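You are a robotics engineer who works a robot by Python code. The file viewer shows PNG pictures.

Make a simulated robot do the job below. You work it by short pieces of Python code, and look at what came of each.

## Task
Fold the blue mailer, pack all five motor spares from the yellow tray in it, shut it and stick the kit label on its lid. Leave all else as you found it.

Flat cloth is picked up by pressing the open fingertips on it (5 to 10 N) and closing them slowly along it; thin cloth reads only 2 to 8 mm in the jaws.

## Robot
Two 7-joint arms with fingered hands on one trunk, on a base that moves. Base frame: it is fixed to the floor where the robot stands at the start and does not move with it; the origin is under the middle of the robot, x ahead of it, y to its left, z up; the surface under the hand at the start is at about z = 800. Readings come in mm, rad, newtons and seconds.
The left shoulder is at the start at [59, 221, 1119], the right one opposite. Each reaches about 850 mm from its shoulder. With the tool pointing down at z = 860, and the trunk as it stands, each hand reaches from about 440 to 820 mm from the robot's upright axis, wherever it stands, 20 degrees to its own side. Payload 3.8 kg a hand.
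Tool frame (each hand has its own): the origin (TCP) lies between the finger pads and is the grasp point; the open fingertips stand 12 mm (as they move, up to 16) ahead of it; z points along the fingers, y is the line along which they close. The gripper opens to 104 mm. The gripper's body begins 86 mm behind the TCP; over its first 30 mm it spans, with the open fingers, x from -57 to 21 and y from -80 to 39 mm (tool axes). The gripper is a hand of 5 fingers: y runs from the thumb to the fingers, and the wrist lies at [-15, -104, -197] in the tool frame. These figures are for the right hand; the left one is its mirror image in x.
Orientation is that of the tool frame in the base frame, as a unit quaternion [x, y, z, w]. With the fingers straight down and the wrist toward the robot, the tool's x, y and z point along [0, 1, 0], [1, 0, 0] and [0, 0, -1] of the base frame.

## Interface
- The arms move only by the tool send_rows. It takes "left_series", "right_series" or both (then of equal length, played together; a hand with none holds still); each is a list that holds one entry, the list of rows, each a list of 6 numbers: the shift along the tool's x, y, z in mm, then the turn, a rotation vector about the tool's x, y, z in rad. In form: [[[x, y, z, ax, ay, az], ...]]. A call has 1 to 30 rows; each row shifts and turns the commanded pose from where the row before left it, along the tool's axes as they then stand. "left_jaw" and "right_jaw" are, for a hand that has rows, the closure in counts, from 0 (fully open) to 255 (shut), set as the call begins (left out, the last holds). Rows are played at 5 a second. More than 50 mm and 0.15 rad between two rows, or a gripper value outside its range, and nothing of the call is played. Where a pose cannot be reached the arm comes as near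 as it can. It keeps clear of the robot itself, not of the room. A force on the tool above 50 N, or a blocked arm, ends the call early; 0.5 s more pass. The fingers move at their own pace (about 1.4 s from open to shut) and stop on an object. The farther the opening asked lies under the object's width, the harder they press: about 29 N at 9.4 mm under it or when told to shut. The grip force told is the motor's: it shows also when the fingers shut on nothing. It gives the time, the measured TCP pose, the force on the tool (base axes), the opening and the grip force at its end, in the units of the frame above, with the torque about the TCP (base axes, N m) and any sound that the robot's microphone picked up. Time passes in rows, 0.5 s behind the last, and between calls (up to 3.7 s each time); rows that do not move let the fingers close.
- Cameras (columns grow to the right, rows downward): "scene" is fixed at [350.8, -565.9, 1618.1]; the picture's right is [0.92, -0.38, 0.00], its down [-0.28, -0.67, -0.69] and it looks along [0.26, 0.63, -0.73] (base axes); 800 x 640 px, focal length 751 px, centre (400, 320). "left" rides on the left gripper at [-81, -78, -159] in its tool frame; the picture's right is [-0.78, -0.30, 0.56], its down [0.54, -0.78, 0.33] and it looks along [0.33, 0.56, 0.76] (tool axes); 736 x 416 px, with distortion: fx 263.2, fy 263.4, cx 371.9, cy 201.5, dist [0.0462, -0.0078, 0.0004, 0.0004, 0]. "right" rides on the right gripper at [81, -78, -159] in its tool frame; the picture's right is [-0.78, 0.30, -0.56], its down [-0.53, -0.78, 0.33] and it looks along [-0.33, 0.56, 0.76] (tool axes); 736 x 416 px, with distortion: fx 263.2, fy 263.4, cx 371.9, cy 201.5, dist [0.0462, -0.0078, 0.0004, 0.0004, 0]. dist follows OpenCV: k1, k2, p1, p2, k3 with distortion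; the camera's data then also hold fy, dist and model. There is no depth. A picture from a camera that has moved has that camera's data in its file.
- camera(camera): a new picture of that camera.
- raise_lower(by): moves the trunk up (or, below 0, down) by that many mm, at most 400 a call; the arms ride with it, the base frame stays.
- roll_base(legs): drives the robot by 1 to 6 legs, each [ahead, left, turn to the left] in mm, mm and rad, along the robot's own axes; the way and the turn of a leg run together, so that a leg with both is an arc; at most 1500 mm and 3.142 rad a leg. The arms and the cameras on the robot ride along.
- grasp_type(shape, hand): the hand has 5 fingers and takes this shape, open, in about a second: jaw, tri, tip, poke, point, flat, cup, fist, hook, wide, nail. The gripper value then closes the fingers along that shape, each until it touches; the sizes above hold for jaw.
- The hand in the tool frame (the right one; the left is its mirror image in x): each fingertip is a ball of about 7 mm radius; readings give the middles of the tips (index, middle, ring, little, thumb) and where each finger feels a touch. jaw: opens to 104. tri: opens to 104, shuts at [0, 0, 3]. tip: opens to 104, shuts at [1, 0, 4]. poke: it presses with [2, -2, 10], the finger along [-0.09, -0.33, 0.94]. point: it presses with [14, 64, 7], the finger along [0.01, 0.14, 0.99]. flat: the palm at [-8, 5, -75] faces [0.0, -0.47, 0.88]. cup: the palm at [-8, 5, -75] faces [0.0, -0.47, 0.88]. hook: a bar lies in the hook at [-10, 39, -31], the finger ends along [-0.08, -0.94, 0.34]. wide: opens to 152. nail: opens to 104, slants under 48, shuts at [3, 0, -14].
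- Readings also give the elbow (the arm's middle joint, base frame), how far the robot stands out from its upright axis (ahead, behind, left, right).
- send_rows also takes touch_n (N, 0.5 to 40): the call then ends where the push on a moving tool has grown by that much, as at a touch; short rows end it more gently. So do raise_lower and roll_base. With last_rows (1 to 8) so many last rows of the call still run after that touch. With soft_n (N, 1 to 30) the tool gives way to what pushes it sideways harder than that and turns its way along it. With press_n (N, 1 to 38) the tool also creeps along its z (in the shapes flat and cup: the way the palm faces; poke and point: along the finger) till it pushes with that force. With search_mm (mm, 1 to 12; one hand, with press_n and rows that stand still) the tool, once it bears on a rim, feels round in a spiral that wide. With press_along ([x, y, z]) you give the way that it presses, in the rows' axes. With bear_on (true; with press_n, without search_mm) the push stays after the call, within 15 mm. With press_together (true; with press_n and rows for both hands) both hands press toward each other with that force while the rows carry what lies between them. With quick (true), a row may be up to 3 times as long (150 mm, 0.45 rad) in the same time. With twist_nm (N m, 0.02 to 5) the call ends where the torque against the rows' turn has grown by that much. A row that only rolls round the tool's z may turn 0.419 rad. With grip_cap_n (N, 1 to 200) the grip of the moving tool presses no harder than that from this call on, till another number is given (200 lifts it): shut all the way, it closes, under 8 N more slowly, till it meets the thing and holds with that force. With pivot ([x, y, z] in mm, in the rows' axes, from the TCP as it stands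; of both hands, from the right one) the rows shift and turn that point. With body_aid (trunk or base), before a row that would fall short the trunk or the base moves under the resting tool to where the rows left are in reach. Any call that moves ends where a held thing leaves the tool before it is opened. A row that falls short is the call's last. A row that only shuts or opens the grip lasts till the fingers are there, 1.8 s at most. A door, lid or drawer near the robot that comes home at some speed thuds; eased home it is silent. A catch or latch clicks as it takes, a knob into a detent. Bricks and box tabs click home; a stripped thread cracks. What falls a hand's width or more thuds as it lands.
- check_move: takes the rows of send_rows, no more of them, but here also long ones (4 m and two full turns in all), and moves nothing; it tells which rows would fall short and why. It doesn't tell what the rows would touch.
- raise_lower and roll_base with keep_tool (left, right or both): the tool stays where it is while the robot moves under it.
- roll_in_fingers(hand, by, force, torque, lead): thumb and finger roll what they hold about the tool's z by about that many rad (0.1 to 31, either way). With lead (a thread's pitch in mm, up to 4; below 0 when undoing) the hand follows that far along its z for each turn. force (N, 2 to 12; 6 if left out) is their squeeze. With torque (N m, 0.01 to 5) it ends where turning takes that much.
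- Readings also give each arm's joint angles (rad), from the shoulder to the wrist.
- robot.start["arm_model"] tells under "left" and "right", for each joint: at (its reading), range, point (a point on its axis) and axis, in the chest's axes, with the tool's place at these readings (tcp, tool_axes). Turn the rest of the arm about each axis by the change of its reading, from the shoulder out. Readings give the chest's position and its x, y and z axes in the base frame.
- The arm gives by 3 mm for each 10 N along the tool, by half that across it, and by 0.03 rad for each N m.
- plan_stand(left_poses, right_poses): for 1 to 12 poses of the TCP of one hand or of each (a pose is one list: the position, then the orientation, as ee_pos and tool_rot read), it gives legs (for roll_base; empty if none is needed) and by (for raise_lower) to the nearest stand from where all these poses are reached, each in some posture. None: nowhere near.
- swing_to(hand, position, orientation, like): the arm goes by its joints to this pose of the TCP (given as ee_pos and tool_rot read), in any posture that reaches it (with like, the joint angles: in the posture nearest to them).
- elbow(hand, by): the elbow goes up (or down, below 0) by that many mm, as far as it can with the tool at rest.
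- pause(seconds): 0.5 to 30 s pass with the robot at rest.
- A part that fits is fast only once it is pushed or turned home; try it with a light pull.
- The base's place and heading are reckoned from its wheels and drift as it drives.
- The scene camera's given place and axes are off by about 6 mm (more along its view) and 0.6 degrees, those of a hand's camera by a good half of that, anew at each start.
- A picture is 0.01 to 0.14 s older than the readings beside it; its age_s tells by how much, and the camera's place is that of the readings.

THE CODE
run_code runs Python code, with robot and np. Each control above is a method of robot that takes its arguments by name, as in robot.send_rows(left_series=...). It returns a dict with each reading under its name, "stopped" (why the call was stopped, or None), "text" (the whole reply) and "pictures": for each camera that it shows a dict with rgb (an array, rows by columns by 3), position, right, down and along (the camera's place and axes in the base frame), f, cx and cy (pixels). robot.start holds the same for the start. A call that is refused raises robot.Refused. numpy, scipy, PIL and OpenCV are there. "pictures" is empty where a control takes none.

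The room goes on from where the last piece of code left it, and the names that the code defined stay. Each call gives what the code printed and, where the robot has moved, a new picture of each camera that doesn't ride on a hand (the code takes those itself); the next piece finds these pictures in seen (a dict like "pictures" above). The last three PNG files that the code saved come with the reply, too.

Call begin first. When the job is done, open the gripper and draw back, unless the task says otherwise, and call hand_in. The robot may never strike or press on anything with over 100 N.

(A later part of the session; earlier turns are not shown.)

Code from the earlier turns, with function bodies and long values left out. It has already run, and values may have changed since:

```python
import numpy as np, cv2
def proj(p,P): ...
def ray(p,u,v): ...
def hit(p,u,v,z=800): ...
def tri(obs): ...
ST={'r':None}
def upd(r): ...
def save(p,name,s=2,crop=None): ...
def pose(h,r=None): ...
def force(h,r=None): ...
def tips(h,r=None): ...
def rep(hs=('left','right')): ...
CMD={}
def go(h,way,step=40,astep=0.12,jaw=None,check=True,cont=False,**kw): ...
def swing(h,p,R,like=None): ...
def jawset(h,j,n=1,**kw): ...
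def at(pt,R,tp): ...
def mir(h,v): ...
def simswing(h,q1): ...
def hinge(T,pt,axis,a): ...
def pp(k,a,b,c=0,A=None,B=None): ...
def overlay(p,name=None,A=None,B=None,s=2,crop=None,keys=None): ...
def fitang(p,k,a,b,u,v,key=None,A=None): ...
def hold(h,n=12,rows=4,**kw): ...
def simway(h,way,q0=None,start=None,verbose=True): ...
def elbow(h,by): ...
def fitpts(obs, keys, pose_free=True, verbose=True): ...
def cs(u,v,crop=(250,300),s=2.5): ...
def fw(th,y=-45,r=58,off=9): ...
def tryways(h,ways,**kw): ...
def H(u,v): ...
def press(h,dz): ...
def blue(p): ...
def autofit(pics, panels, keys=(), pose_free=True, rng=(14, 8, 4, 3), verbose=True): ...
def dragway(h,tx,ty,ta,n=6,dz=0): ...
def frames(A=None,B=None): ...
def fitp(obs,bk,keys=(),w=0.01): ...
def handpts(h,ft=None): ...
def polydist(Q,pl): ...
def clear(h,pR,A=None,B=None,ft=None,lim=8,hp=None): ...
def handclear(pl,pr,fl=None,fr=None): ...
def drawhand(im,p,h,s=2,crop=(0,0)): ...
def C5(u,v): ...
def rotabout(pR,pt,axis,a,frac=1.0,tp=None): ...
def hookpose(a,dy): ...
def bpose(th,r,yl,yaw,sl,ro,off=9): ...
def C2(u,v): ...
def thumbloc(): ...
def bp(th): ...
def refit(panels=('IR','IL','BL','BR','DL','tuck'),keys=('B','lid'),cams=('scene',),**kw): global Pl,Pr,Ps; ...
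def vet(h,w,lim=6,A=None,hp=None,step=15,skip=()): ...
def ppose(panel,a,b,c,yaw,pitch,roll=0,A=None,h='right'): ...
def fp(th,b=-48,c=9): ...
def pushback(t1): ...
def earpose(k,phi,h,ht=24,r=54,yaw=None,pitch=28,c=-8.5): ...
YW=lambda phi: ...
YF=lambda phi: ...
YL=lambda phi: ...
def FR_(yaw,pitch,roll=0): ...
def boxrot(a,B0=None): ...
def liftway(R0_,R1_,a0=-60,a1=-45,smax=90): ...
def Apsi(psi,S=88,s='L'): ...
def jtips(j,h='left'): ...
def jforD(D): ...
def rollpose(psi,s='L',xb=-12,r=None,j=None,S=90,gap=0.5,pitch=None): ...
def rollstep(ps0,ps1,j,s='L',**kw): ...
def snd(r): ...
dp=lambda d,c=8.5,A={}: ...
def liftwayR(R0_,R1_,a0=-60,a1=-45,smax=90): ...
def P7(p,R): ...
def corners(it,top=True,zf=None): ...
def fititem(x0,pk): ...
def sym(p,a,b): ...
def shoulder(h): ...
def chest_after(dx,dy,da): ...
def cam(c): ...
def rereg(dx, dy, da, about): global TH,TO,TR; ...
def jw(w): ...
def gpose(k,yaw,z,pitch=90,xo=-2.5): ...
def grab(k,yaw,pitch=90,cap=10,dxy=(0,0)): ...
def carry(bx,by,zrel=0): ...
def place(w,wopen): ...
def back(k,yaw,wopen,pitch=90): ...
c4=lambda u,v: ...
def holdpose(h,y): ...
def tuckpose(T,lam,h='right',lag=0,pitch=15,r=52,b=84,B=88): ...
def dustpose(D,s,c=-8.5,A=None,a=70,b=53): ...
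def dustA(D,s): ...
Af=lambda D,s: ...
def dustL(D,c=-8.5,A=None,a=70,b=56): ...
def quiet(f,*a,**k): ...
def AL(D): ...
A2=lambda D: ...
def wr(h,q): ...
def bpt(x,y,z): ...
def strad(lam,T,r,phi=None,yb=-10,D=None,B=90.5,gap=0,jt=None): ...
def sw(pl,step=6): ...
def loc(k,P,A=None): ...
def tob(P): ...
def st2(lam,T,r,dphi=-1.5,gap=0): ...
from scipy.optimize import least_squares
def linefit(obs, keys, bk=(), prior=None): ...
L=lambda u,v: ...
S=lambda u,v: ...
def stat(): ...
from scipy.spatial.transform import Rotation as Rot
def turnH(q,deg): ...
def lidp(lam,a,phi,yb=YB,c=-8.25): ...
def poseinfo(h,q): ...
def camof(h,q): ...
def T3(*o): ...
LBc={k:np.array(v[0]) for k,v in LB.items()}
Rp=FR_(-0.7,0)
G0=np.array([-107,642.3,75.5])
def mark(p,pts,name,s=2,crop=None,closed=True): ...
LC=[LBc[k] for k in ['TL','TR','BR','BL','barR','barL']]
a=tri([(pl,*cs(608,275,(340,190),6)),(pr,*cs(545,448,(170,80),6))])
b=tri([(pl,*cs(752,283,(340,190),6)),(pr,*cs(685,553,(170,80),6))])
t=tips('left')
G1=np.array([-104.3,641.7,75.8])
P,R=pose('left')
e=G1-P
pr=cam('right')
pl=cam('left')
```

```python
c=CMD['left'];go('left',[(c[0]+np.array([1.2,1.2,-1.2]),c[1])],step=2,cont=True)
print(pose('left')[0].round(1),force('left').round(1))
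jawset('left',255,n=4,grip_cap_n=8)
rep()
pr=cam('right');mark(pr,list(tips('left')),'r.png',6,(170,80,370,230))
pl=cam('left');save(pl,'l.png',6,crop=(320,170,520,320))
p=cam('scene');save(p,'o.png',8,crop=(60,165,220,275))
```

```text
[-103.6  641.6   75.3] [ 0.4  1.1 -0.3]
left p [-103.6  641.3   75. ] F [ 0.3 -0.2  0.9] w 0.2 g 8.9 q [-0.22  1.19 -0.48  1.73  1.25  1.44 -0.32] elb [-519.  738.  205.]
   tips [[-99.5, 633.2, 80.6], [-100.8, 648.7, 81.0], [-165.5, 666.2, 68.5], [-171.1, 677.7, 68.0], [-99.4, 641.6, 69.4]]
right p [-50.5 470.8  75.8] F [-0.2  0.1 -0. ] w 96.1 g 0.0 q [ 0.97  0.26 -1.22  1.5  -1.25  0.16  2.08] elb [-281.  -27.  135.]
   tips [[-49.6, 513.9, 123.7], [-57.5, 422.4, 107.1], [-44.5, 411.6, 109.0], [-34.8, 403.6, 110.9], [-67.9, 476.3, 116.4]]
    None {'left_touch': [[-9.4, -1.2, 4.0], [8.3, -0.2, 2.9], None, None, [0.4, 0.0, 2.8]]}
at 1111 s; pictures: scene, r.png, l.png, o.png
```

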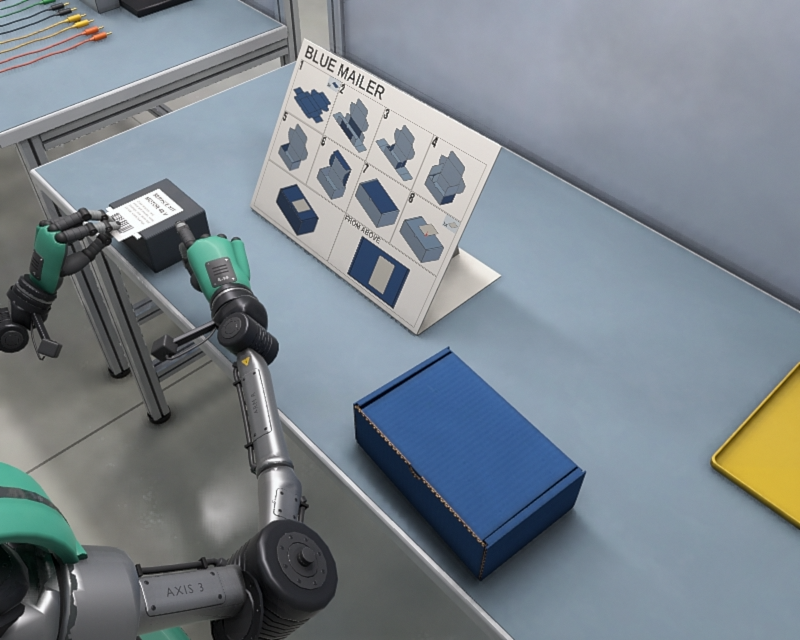

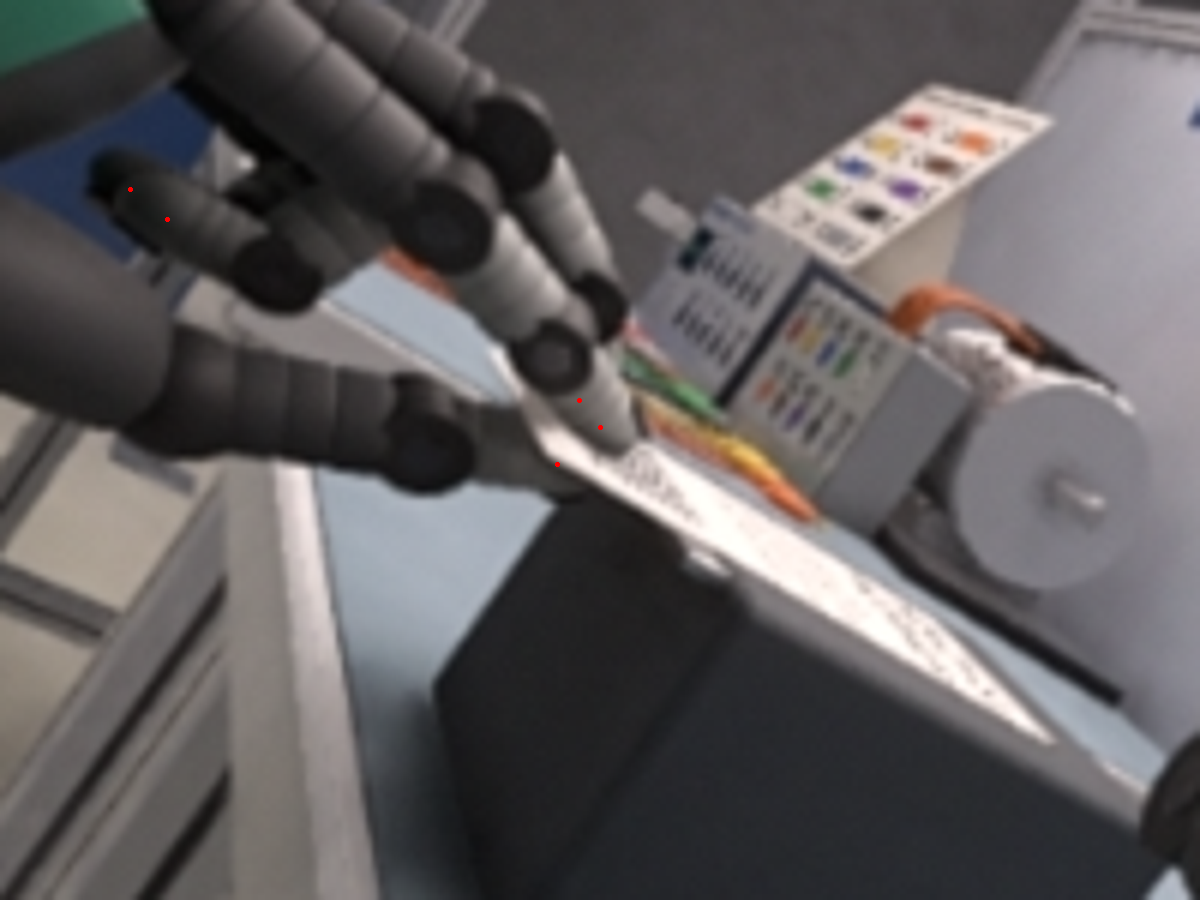

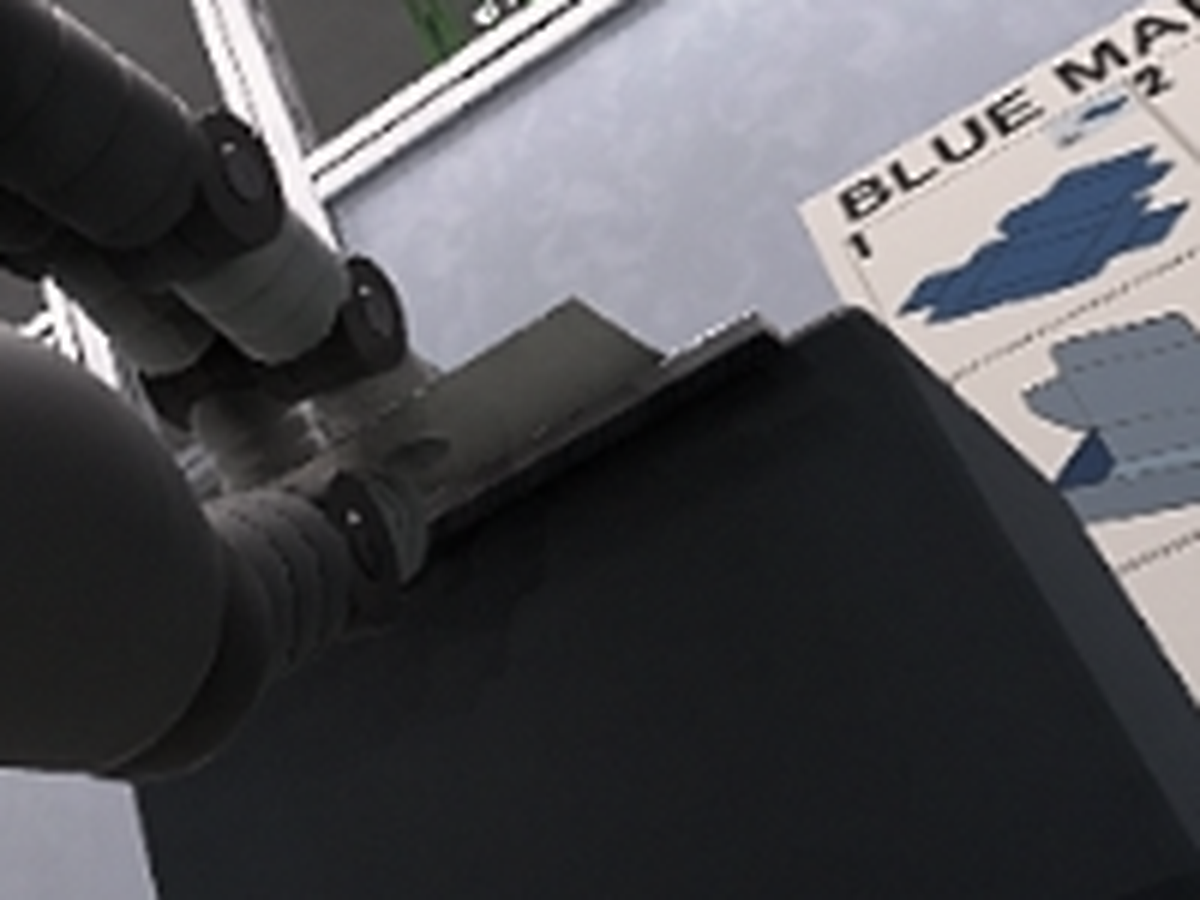

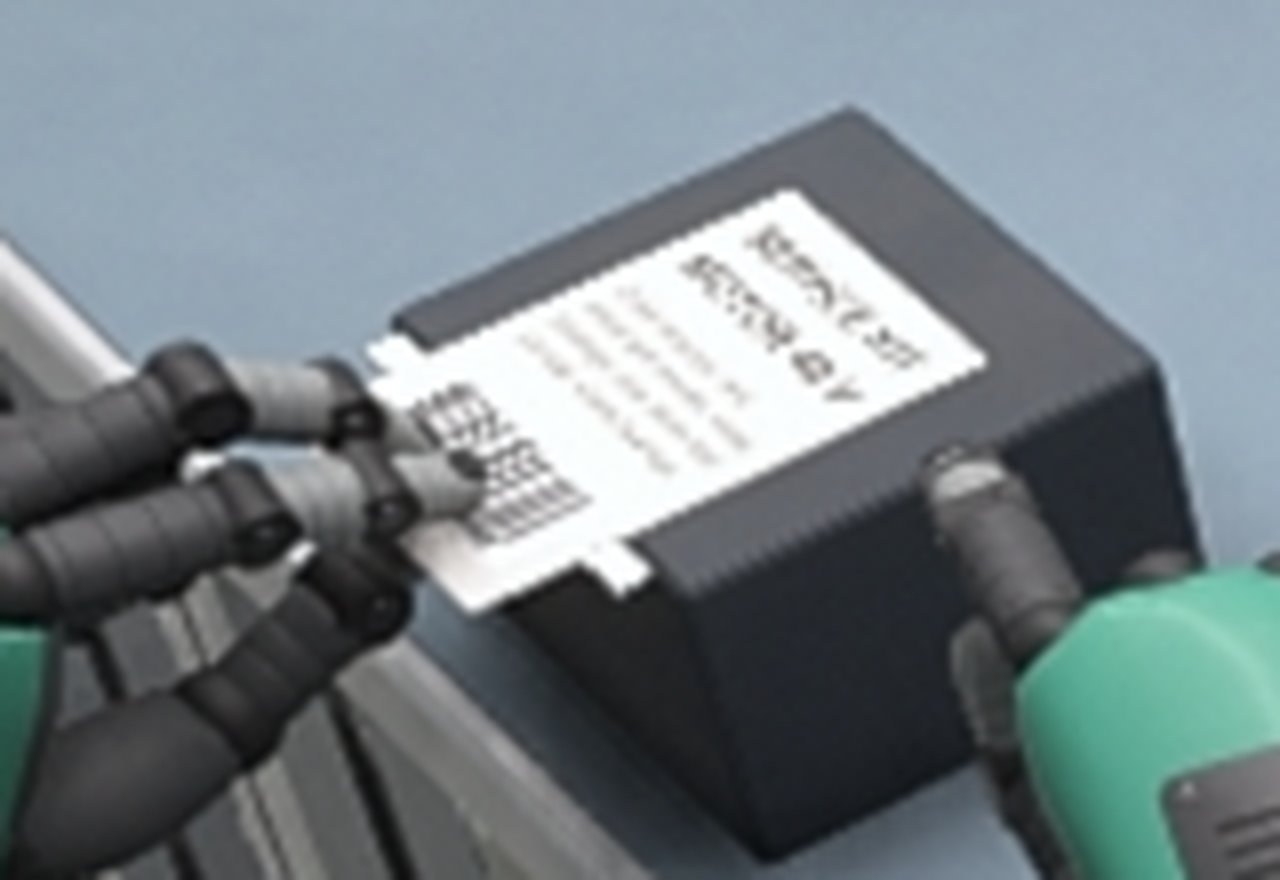

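```python
for d in [(-1,0,2),(-1,0,2),(-1.5,0,3)]:
    c=CMD['left'];go('left',[(c[0]+np.array(d,float),c[1])],step=1.5,cont=True)
    print(pose('left')[0].round(1),force('left').round(1),ST['r'].get('stopped'),ST['r'].get('heard'),ST['r'].get('left_touch'))
    if np.linalg.norm(force('left'))>5: break
pr=cam('right');save(pr,'r.png',6,(170,80,370,230))
pl=cam('left');save(pl,'l.png',6,crop=(320,170,520,320))
p=cam('scene');save(p,'o.png',8,crop=(60,165,220,275))
```

```text
[-104.6  641.3   77.3] [ 0.4 -0.4  0.2] None None [[-8.8, 0.0, 4.4], [8.0, 0.0, 2.9], None, None, [-0.4, -0.2, 3.3]]
[-105.2  641.5   79.9] [-0.1 -0.5 -0.2] None None [[-8.3, -1.2, 3.5], [9.0, -0.2, 2.6], None, None, [-0.3, -1.4, 2.9]]
[-105.9  642.8   82.7] [-0.3 -0.7 -1.7] None None [[-8.6, -1.4, 4.0], [9.1, 0.9, 3.3], None, None, [-0.1, -0.8, 2.4]]
at 1114 s; pictures: scene, r.png, l.png, o.png
```

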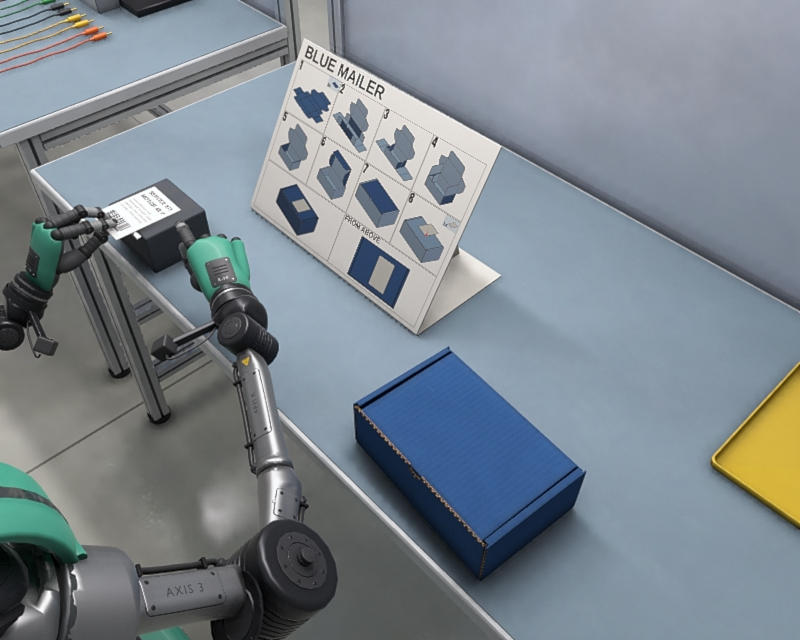

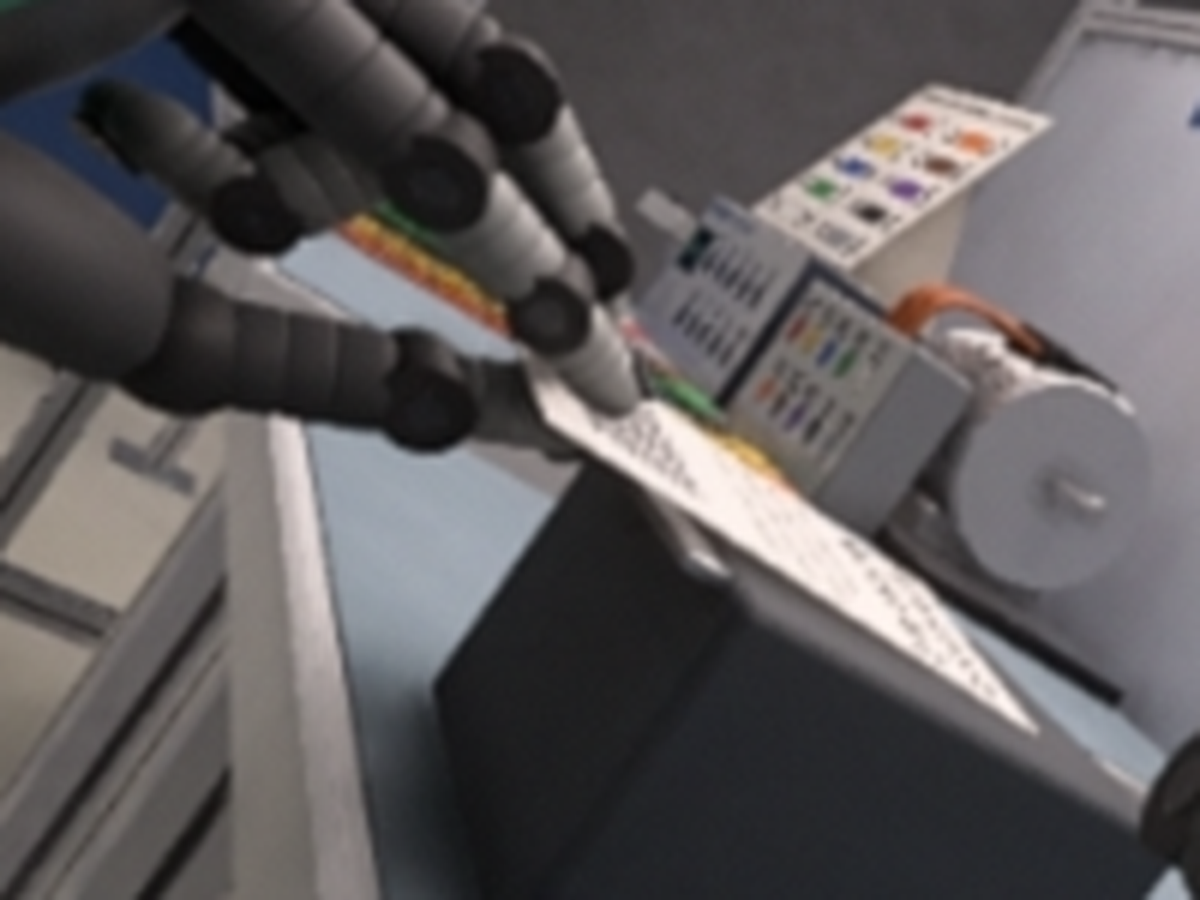

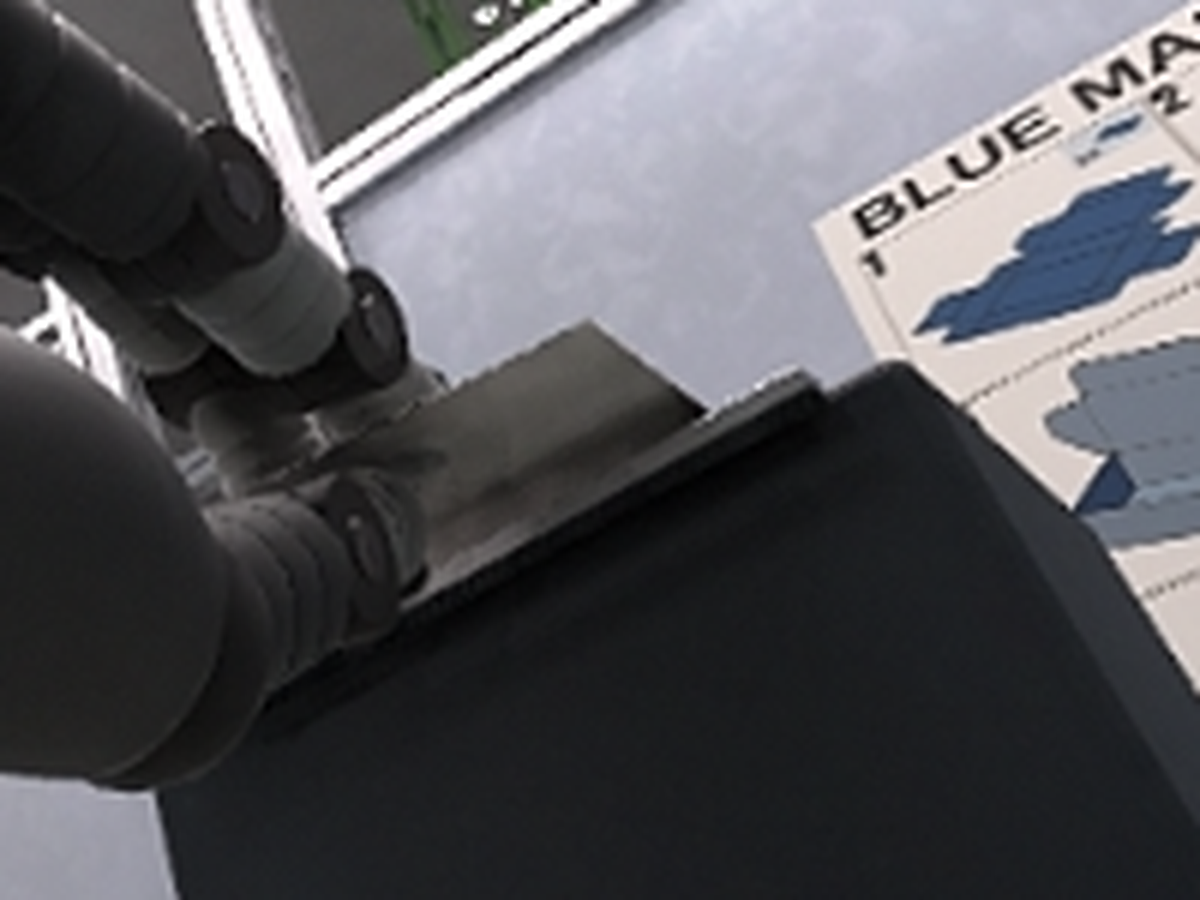

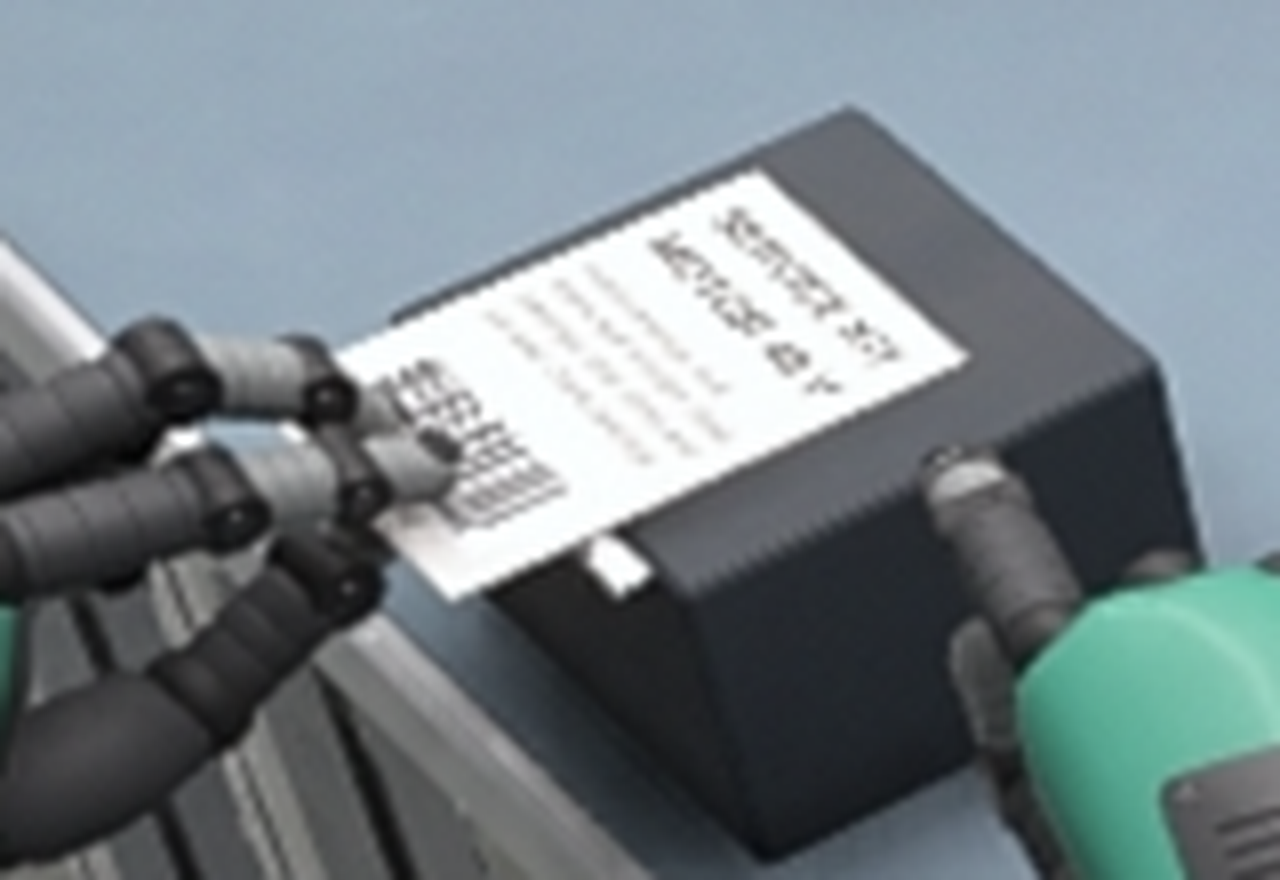

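```python
c=CMD['left'];go('left',[(c[0]+np.array([-3,0,20.]),c[1]),(c[0]+np.array([-25,0,65.]),c[1])],step=5,cont=True)
rep()
pr=cam('right');save(pr,'r.png',5,(180,10,420,210))
pl=cam('left');save(pl,'l.png',6,crop=(320,170,520,340))
p=cam('scene');save(p,'o.png',8,crop=(30,130,200,260))
```

```text
left p [-132.7  642.2  147.7] F [-0.6  0.1 -0.1] w 0.2 g 8.7 q [-0.49  1.68 -0.43  2.03  1.58  1.75 -0.41] elb [-464.  760.  327.]
   tips [[-128.7, 632.4, 151.9], [-129.6, 651.2, 154.1], [-198.8, 668.5, 143.2], [-202.9, 679.8, 142.1], [-131.0, 642.1, 141.7]]
right p [-48.9 470.2  76.2] F [-0.9  0.8 -0.1] w 96.1 g 0.0 q [ 0.97  0.27 -1.22  1.5  -1.25  0.16  2.08] elb [-280.  -19.  132.]
   tips [[-48.0, 513.3, 124.1], [-55.9, 421.8, 107.5], [-42.9, 411.0, 109.4], [-33.2, 402.9, 111.3], [-66.3, 475.7, 116.8]]
    None {'left_touch': [[-8.9, -1.8, 3.5], [9.0, 0.9, 1.0], None, None, [-1.1, -0.3, 3.2]]}
at 1118 s; pictures: scene, r.png, l.png, o.png
```

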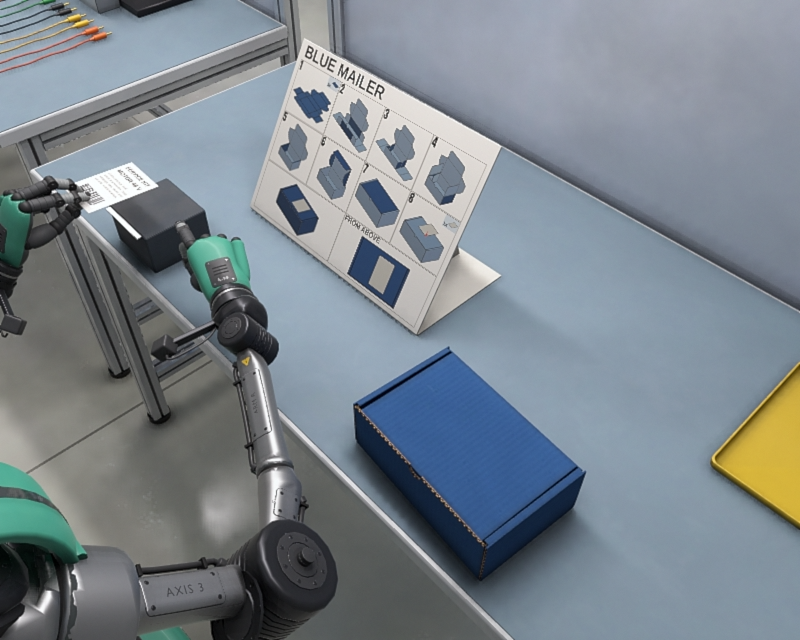

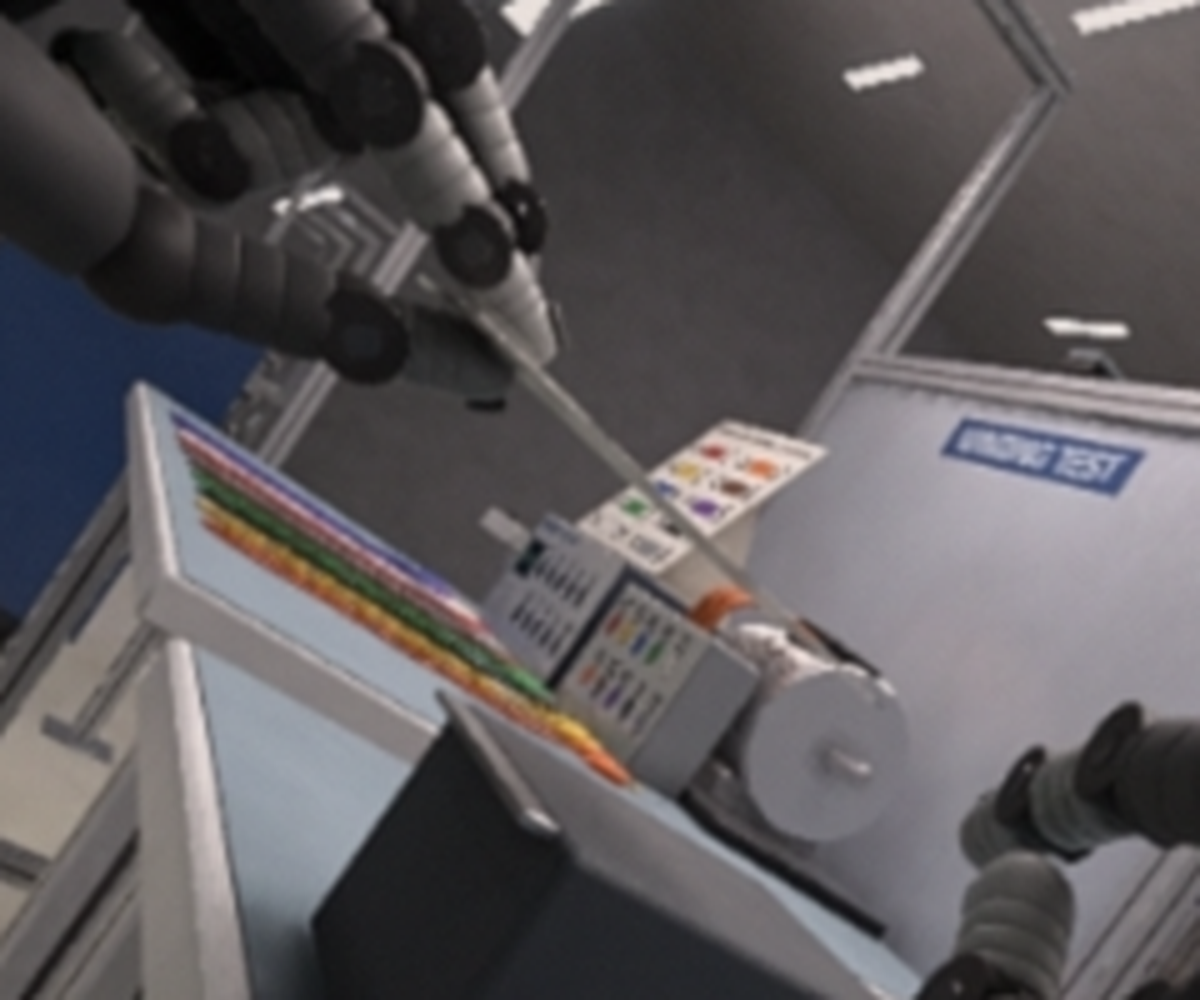

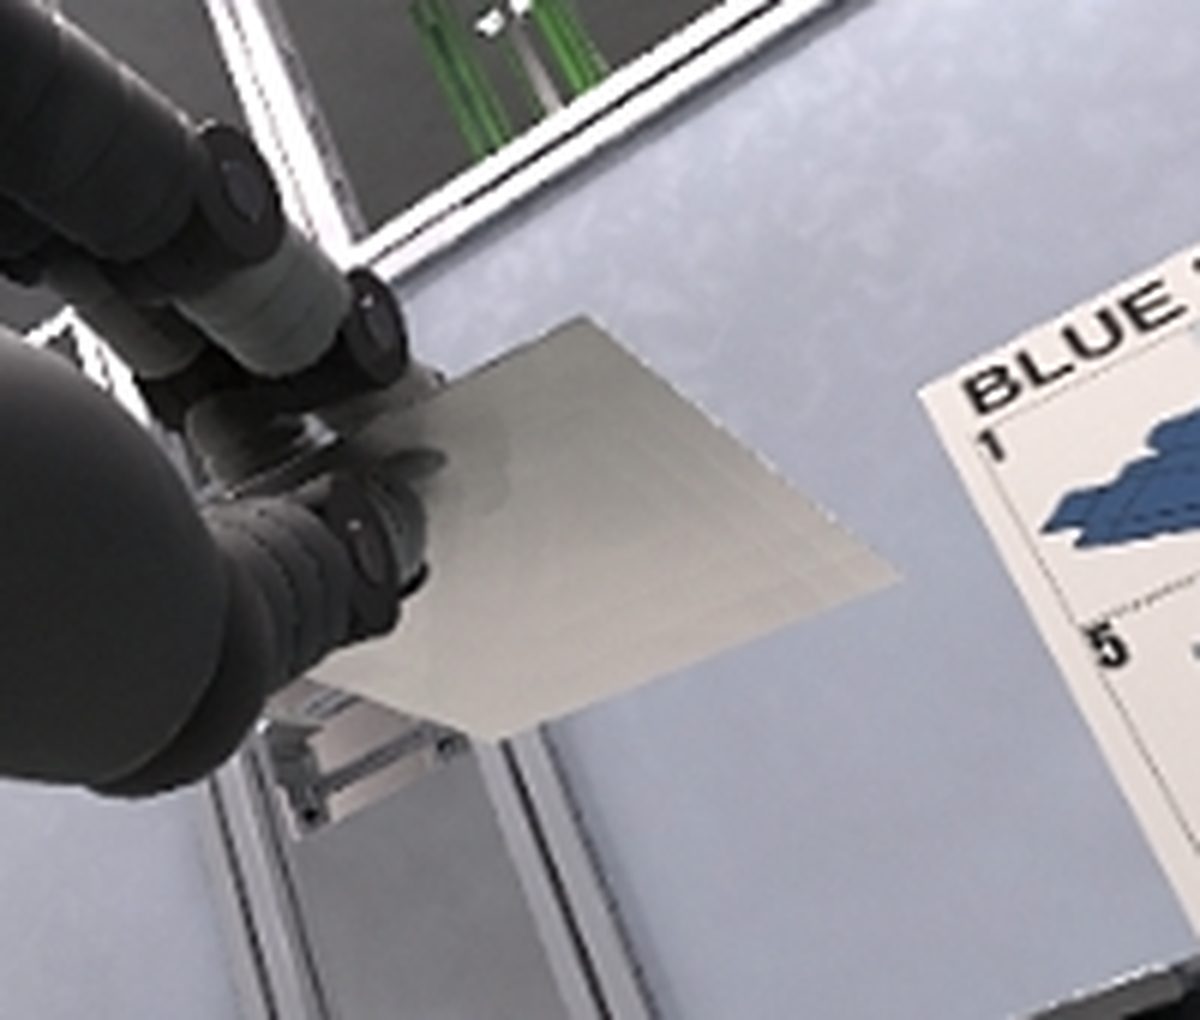

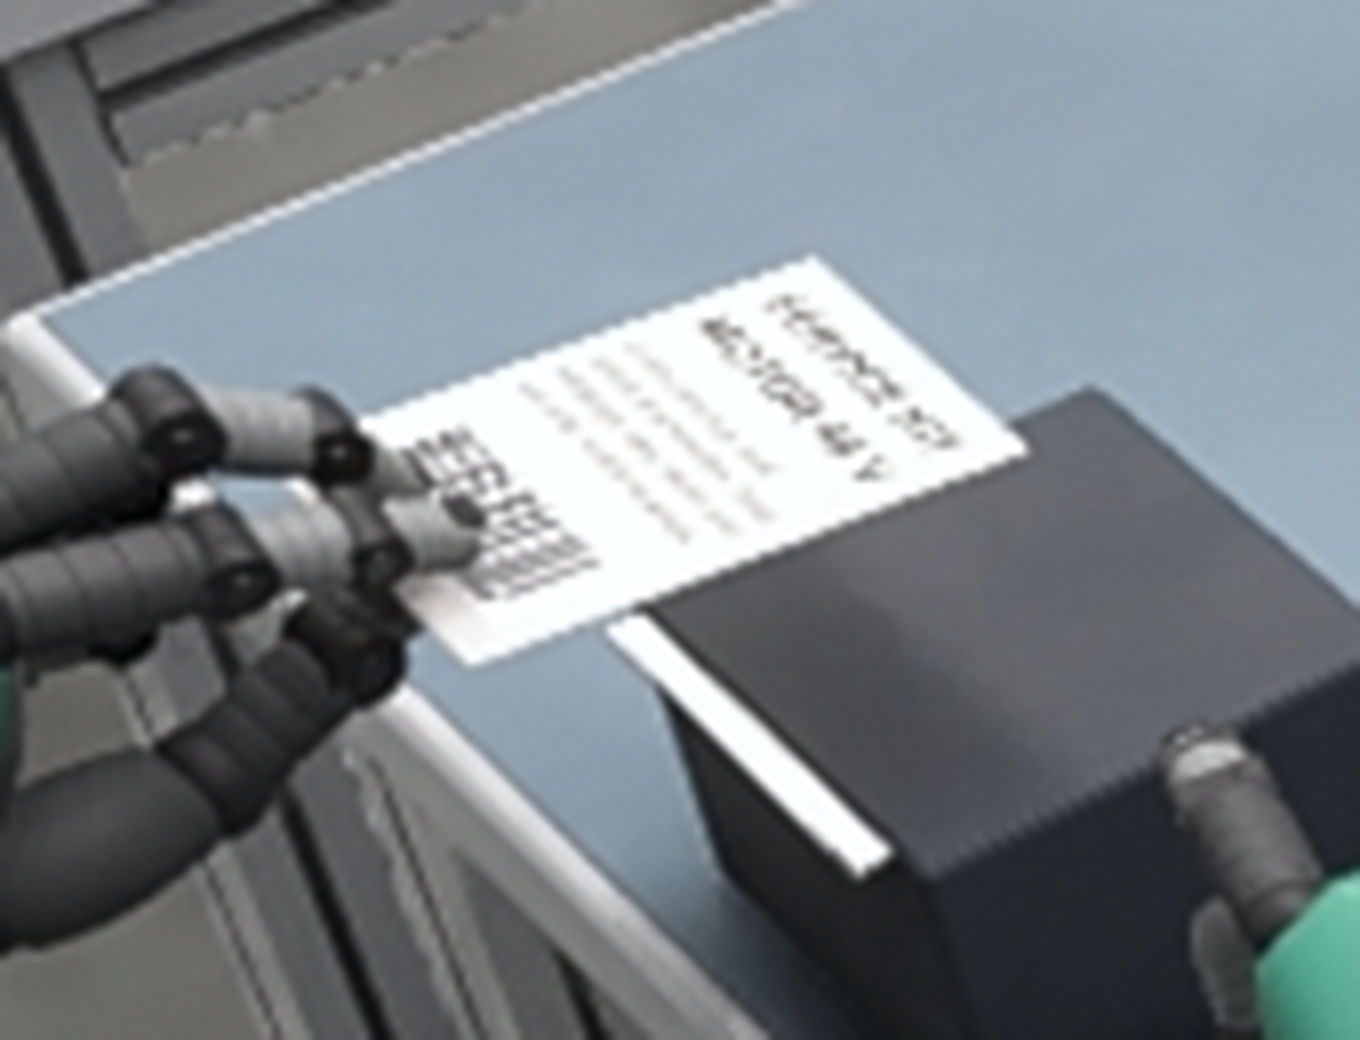

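```python
LW,LL=76.2,114.0
LCN={'TL':(LL/2,LW/2,0),'TR':(LL/2,-LW/2,0),'BR':(-LL/2,-LW/2,0),'BL':(-LL/2,LW/2,0)}
def fitlabel(obs,c0,rv0=(0,0,0),extra=None):
    def res(x):
        M=Rot.from_rotvec(x[3:]).as_matrix();r=[]
        for pic,k,uv,wt in obs:
            if isinstance(k,tuple):
                P0=x[:3]+M@np.array(LCN[k[0]]);P1=x[:3]+M@np.array(LCN[k[1]]);d=ray(pic,*uv);n=np.cross(P1-P0,d);n/=np.linalg.norm(n);r.append(wt*(P0-pic['position'])@n)
            else:
                P=x[:3]+M@np.array(LCN[k]);d=ray(pic,*uv);d=d/np.linalg.norm(d);v=P-pic['position'];r+=list(wt*(v-d*(v@d)))
        if extra is not None: r.append(2*(extra-x[:3])@M[:,2])
        return np.array(r)
    s=least_squares(res,np.r_[c0,rv0]);M=Rot.from_rotvec(s.x[3:]).as_matrix()
    print('centre',s.x[:3].round(1),'ypr',Rot.from_matrix(M).as_euler('ZYX',degrees=True).round(1),'rms',np.sqrt(np.mean(s.fun**2)).round(2))
    return s.x[:3],M
Lq=lambda u,v:cs(u,v,(320,170),6);Sq=lambda u,v:cs(u,v,(30,130),8)
P,R=pose('left')
obs=[(pl,'BR',Lq(587,314),1),(pl,'TR',Lq(905,576),1),(pl,'TL',Lq(492,742),1),(pl,('BR','BL'),Lq(230,492),1),(pl,('TL','BL'),Lq(320,678),1),
     (p,'TL',Sq(810,255),.2),(p,'TR',Sq(1030,452),.2),(p,'BR',Sq(473,666),.2)]
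c_,M_=fitlabel(obs,P+np.array([48,0,-3]),extra=P+R@np.array([-0.3,-0.4,2.7]))
LT=(R.T@(c_-P),R.T@M_);print(LT[0].round(1))
print({k:(R.T@(c_+M_@np.array(v)-P)).round(1).tolist() for k,v in LCN.items()})
go('right',[(np.array([-90,300,170.]),FR_(65,50)),(np.array([-60,20,220.]),FR_(55,60))],step=35)
rep()
```

```text
centre [-85.1 642.1 142.8] ypr [1.  5.4 4.2] rms 0.46
[ 0.3 -4.8 47.6]
{'TL': [39.9, -7.3, 103.6], 'TR': [-36.1, -12.9, 105.1], 'BR': [-39.2, -2.4, -8.4], 'BL': [36.8, 3.2, -9.9]}
left p [-132.8  642.3  148.1] F [-0.4 -1.1  0.5] w 0.2 g 7.7 q [-0.45  1.67 -0.47  2.03  1.58  1.75 -0.41] elb [-465.  762.  325.]
   tips [[-128.8, 632.4, 152.3], [-129.7, 651.2, 154.5], [-198.8, 668.7, 143.4], [-202.9, 680.0, 142.3], [-131.1, 642.1, 142.1]]
right p [-64.9  20.4 219.5] F [-0.  -0.3  0.1] w 96.1 g 0.0 q [ 2.2   1.57 -2.    2.04 -0.74  0.64  2.23] elb [-469. -267.  328.]
   tips [[-45.0, 73.1, 250.8], [-76.9, -13.4, 265.2], [-66.7, -26.4, 269.0], [-58.9, -36.0, 272.2], [-72.6, 41.6, 257.9]]
    None {'left_touch': [[-8.8, -0.8, 3.8], [8.6, 0.9, 2.6], None, None, [-1.4, -0.9, 3.2]]}
at 1121 s; pictures: scene
```

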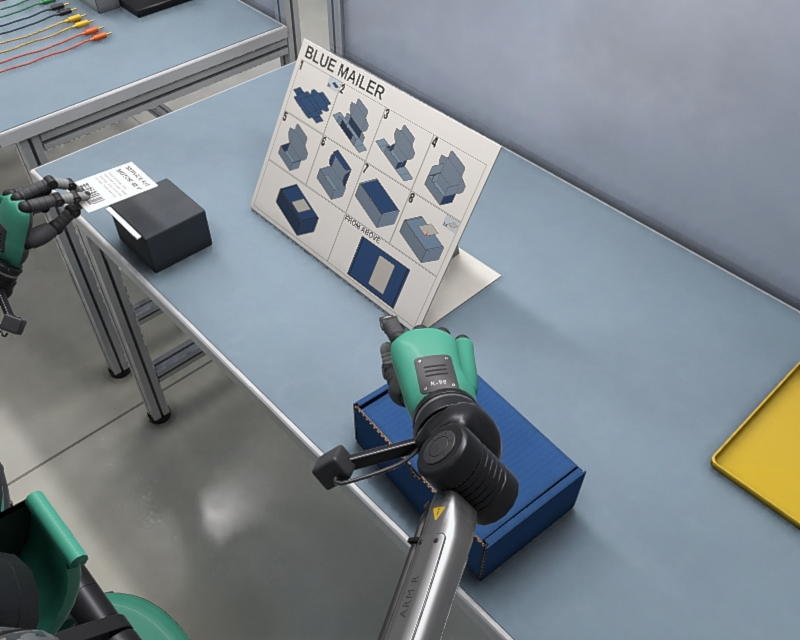

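```python
r=upd(robot.roll_base(legs=[[0,-370,0]]));print(r['stopped']);CMD.clear()
rep();print(shoulder('left').round(),shoulder('right').round())
p=cam('scene');pl=cam('left');pr=cam('right')
def labelnow():
    P,R=pose('left');return P+R@LT[0],R@LT[1]
def lcorn(c,M): return [c+M@np.array(v) for v in LCN.values()]
mark(pl,lcorn(*labelnow()),'l.png',6,(320,170,520,340))
mark(p,lcorn(*labelnow())+list(tips('left'))+list(tips('right')),'o.png',2)
overlay(pr,'r.png',s=2,keys=['lid','base','SR','F'])
```

```text
None
left p [-133.7  276.5  146.8] F [-0.1 -0.2 -0.4] w 0.2 g 8.0 q [-0.45  1.67 -0.47  2.03  1.58  1.75 -0.41] elb [-470.  394.  324.]
   tips [[-129.7, 266.7, 151.0], [-130.7, 285.5, 153.2], [-199.9, 302.5, 142.1], [-204.1, 313.8, 140.9], [-132.0, 276.4, 140.8]]
right p [ -63.  -343.6  219.2] F [-0.   0.4 -0.7] w 96.1 g 0.1 q [ 2.2   1.57 -2.    2.04 -0.74  0.64  2.23] elb [-463. -632.  325.]
   tips [[-43.4, -290.7, 250.3], [-74.9, -377.4, 264.9], [-64.6, -390.3, 268.8], [-56.8, -399.8, 272.1], [-70.9, -322.3, 257.5]]
    None {'left_touch': [[-9.3, -1.2, 3.7], [9.5, 0.0, 2.4], None, None, [-1.1, -0.4, 2.7]]}
[-497.  104.  326.] [-494. -338.  326.]
at 1124 s; pictures: scene, l.png, o.png, r.png
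```

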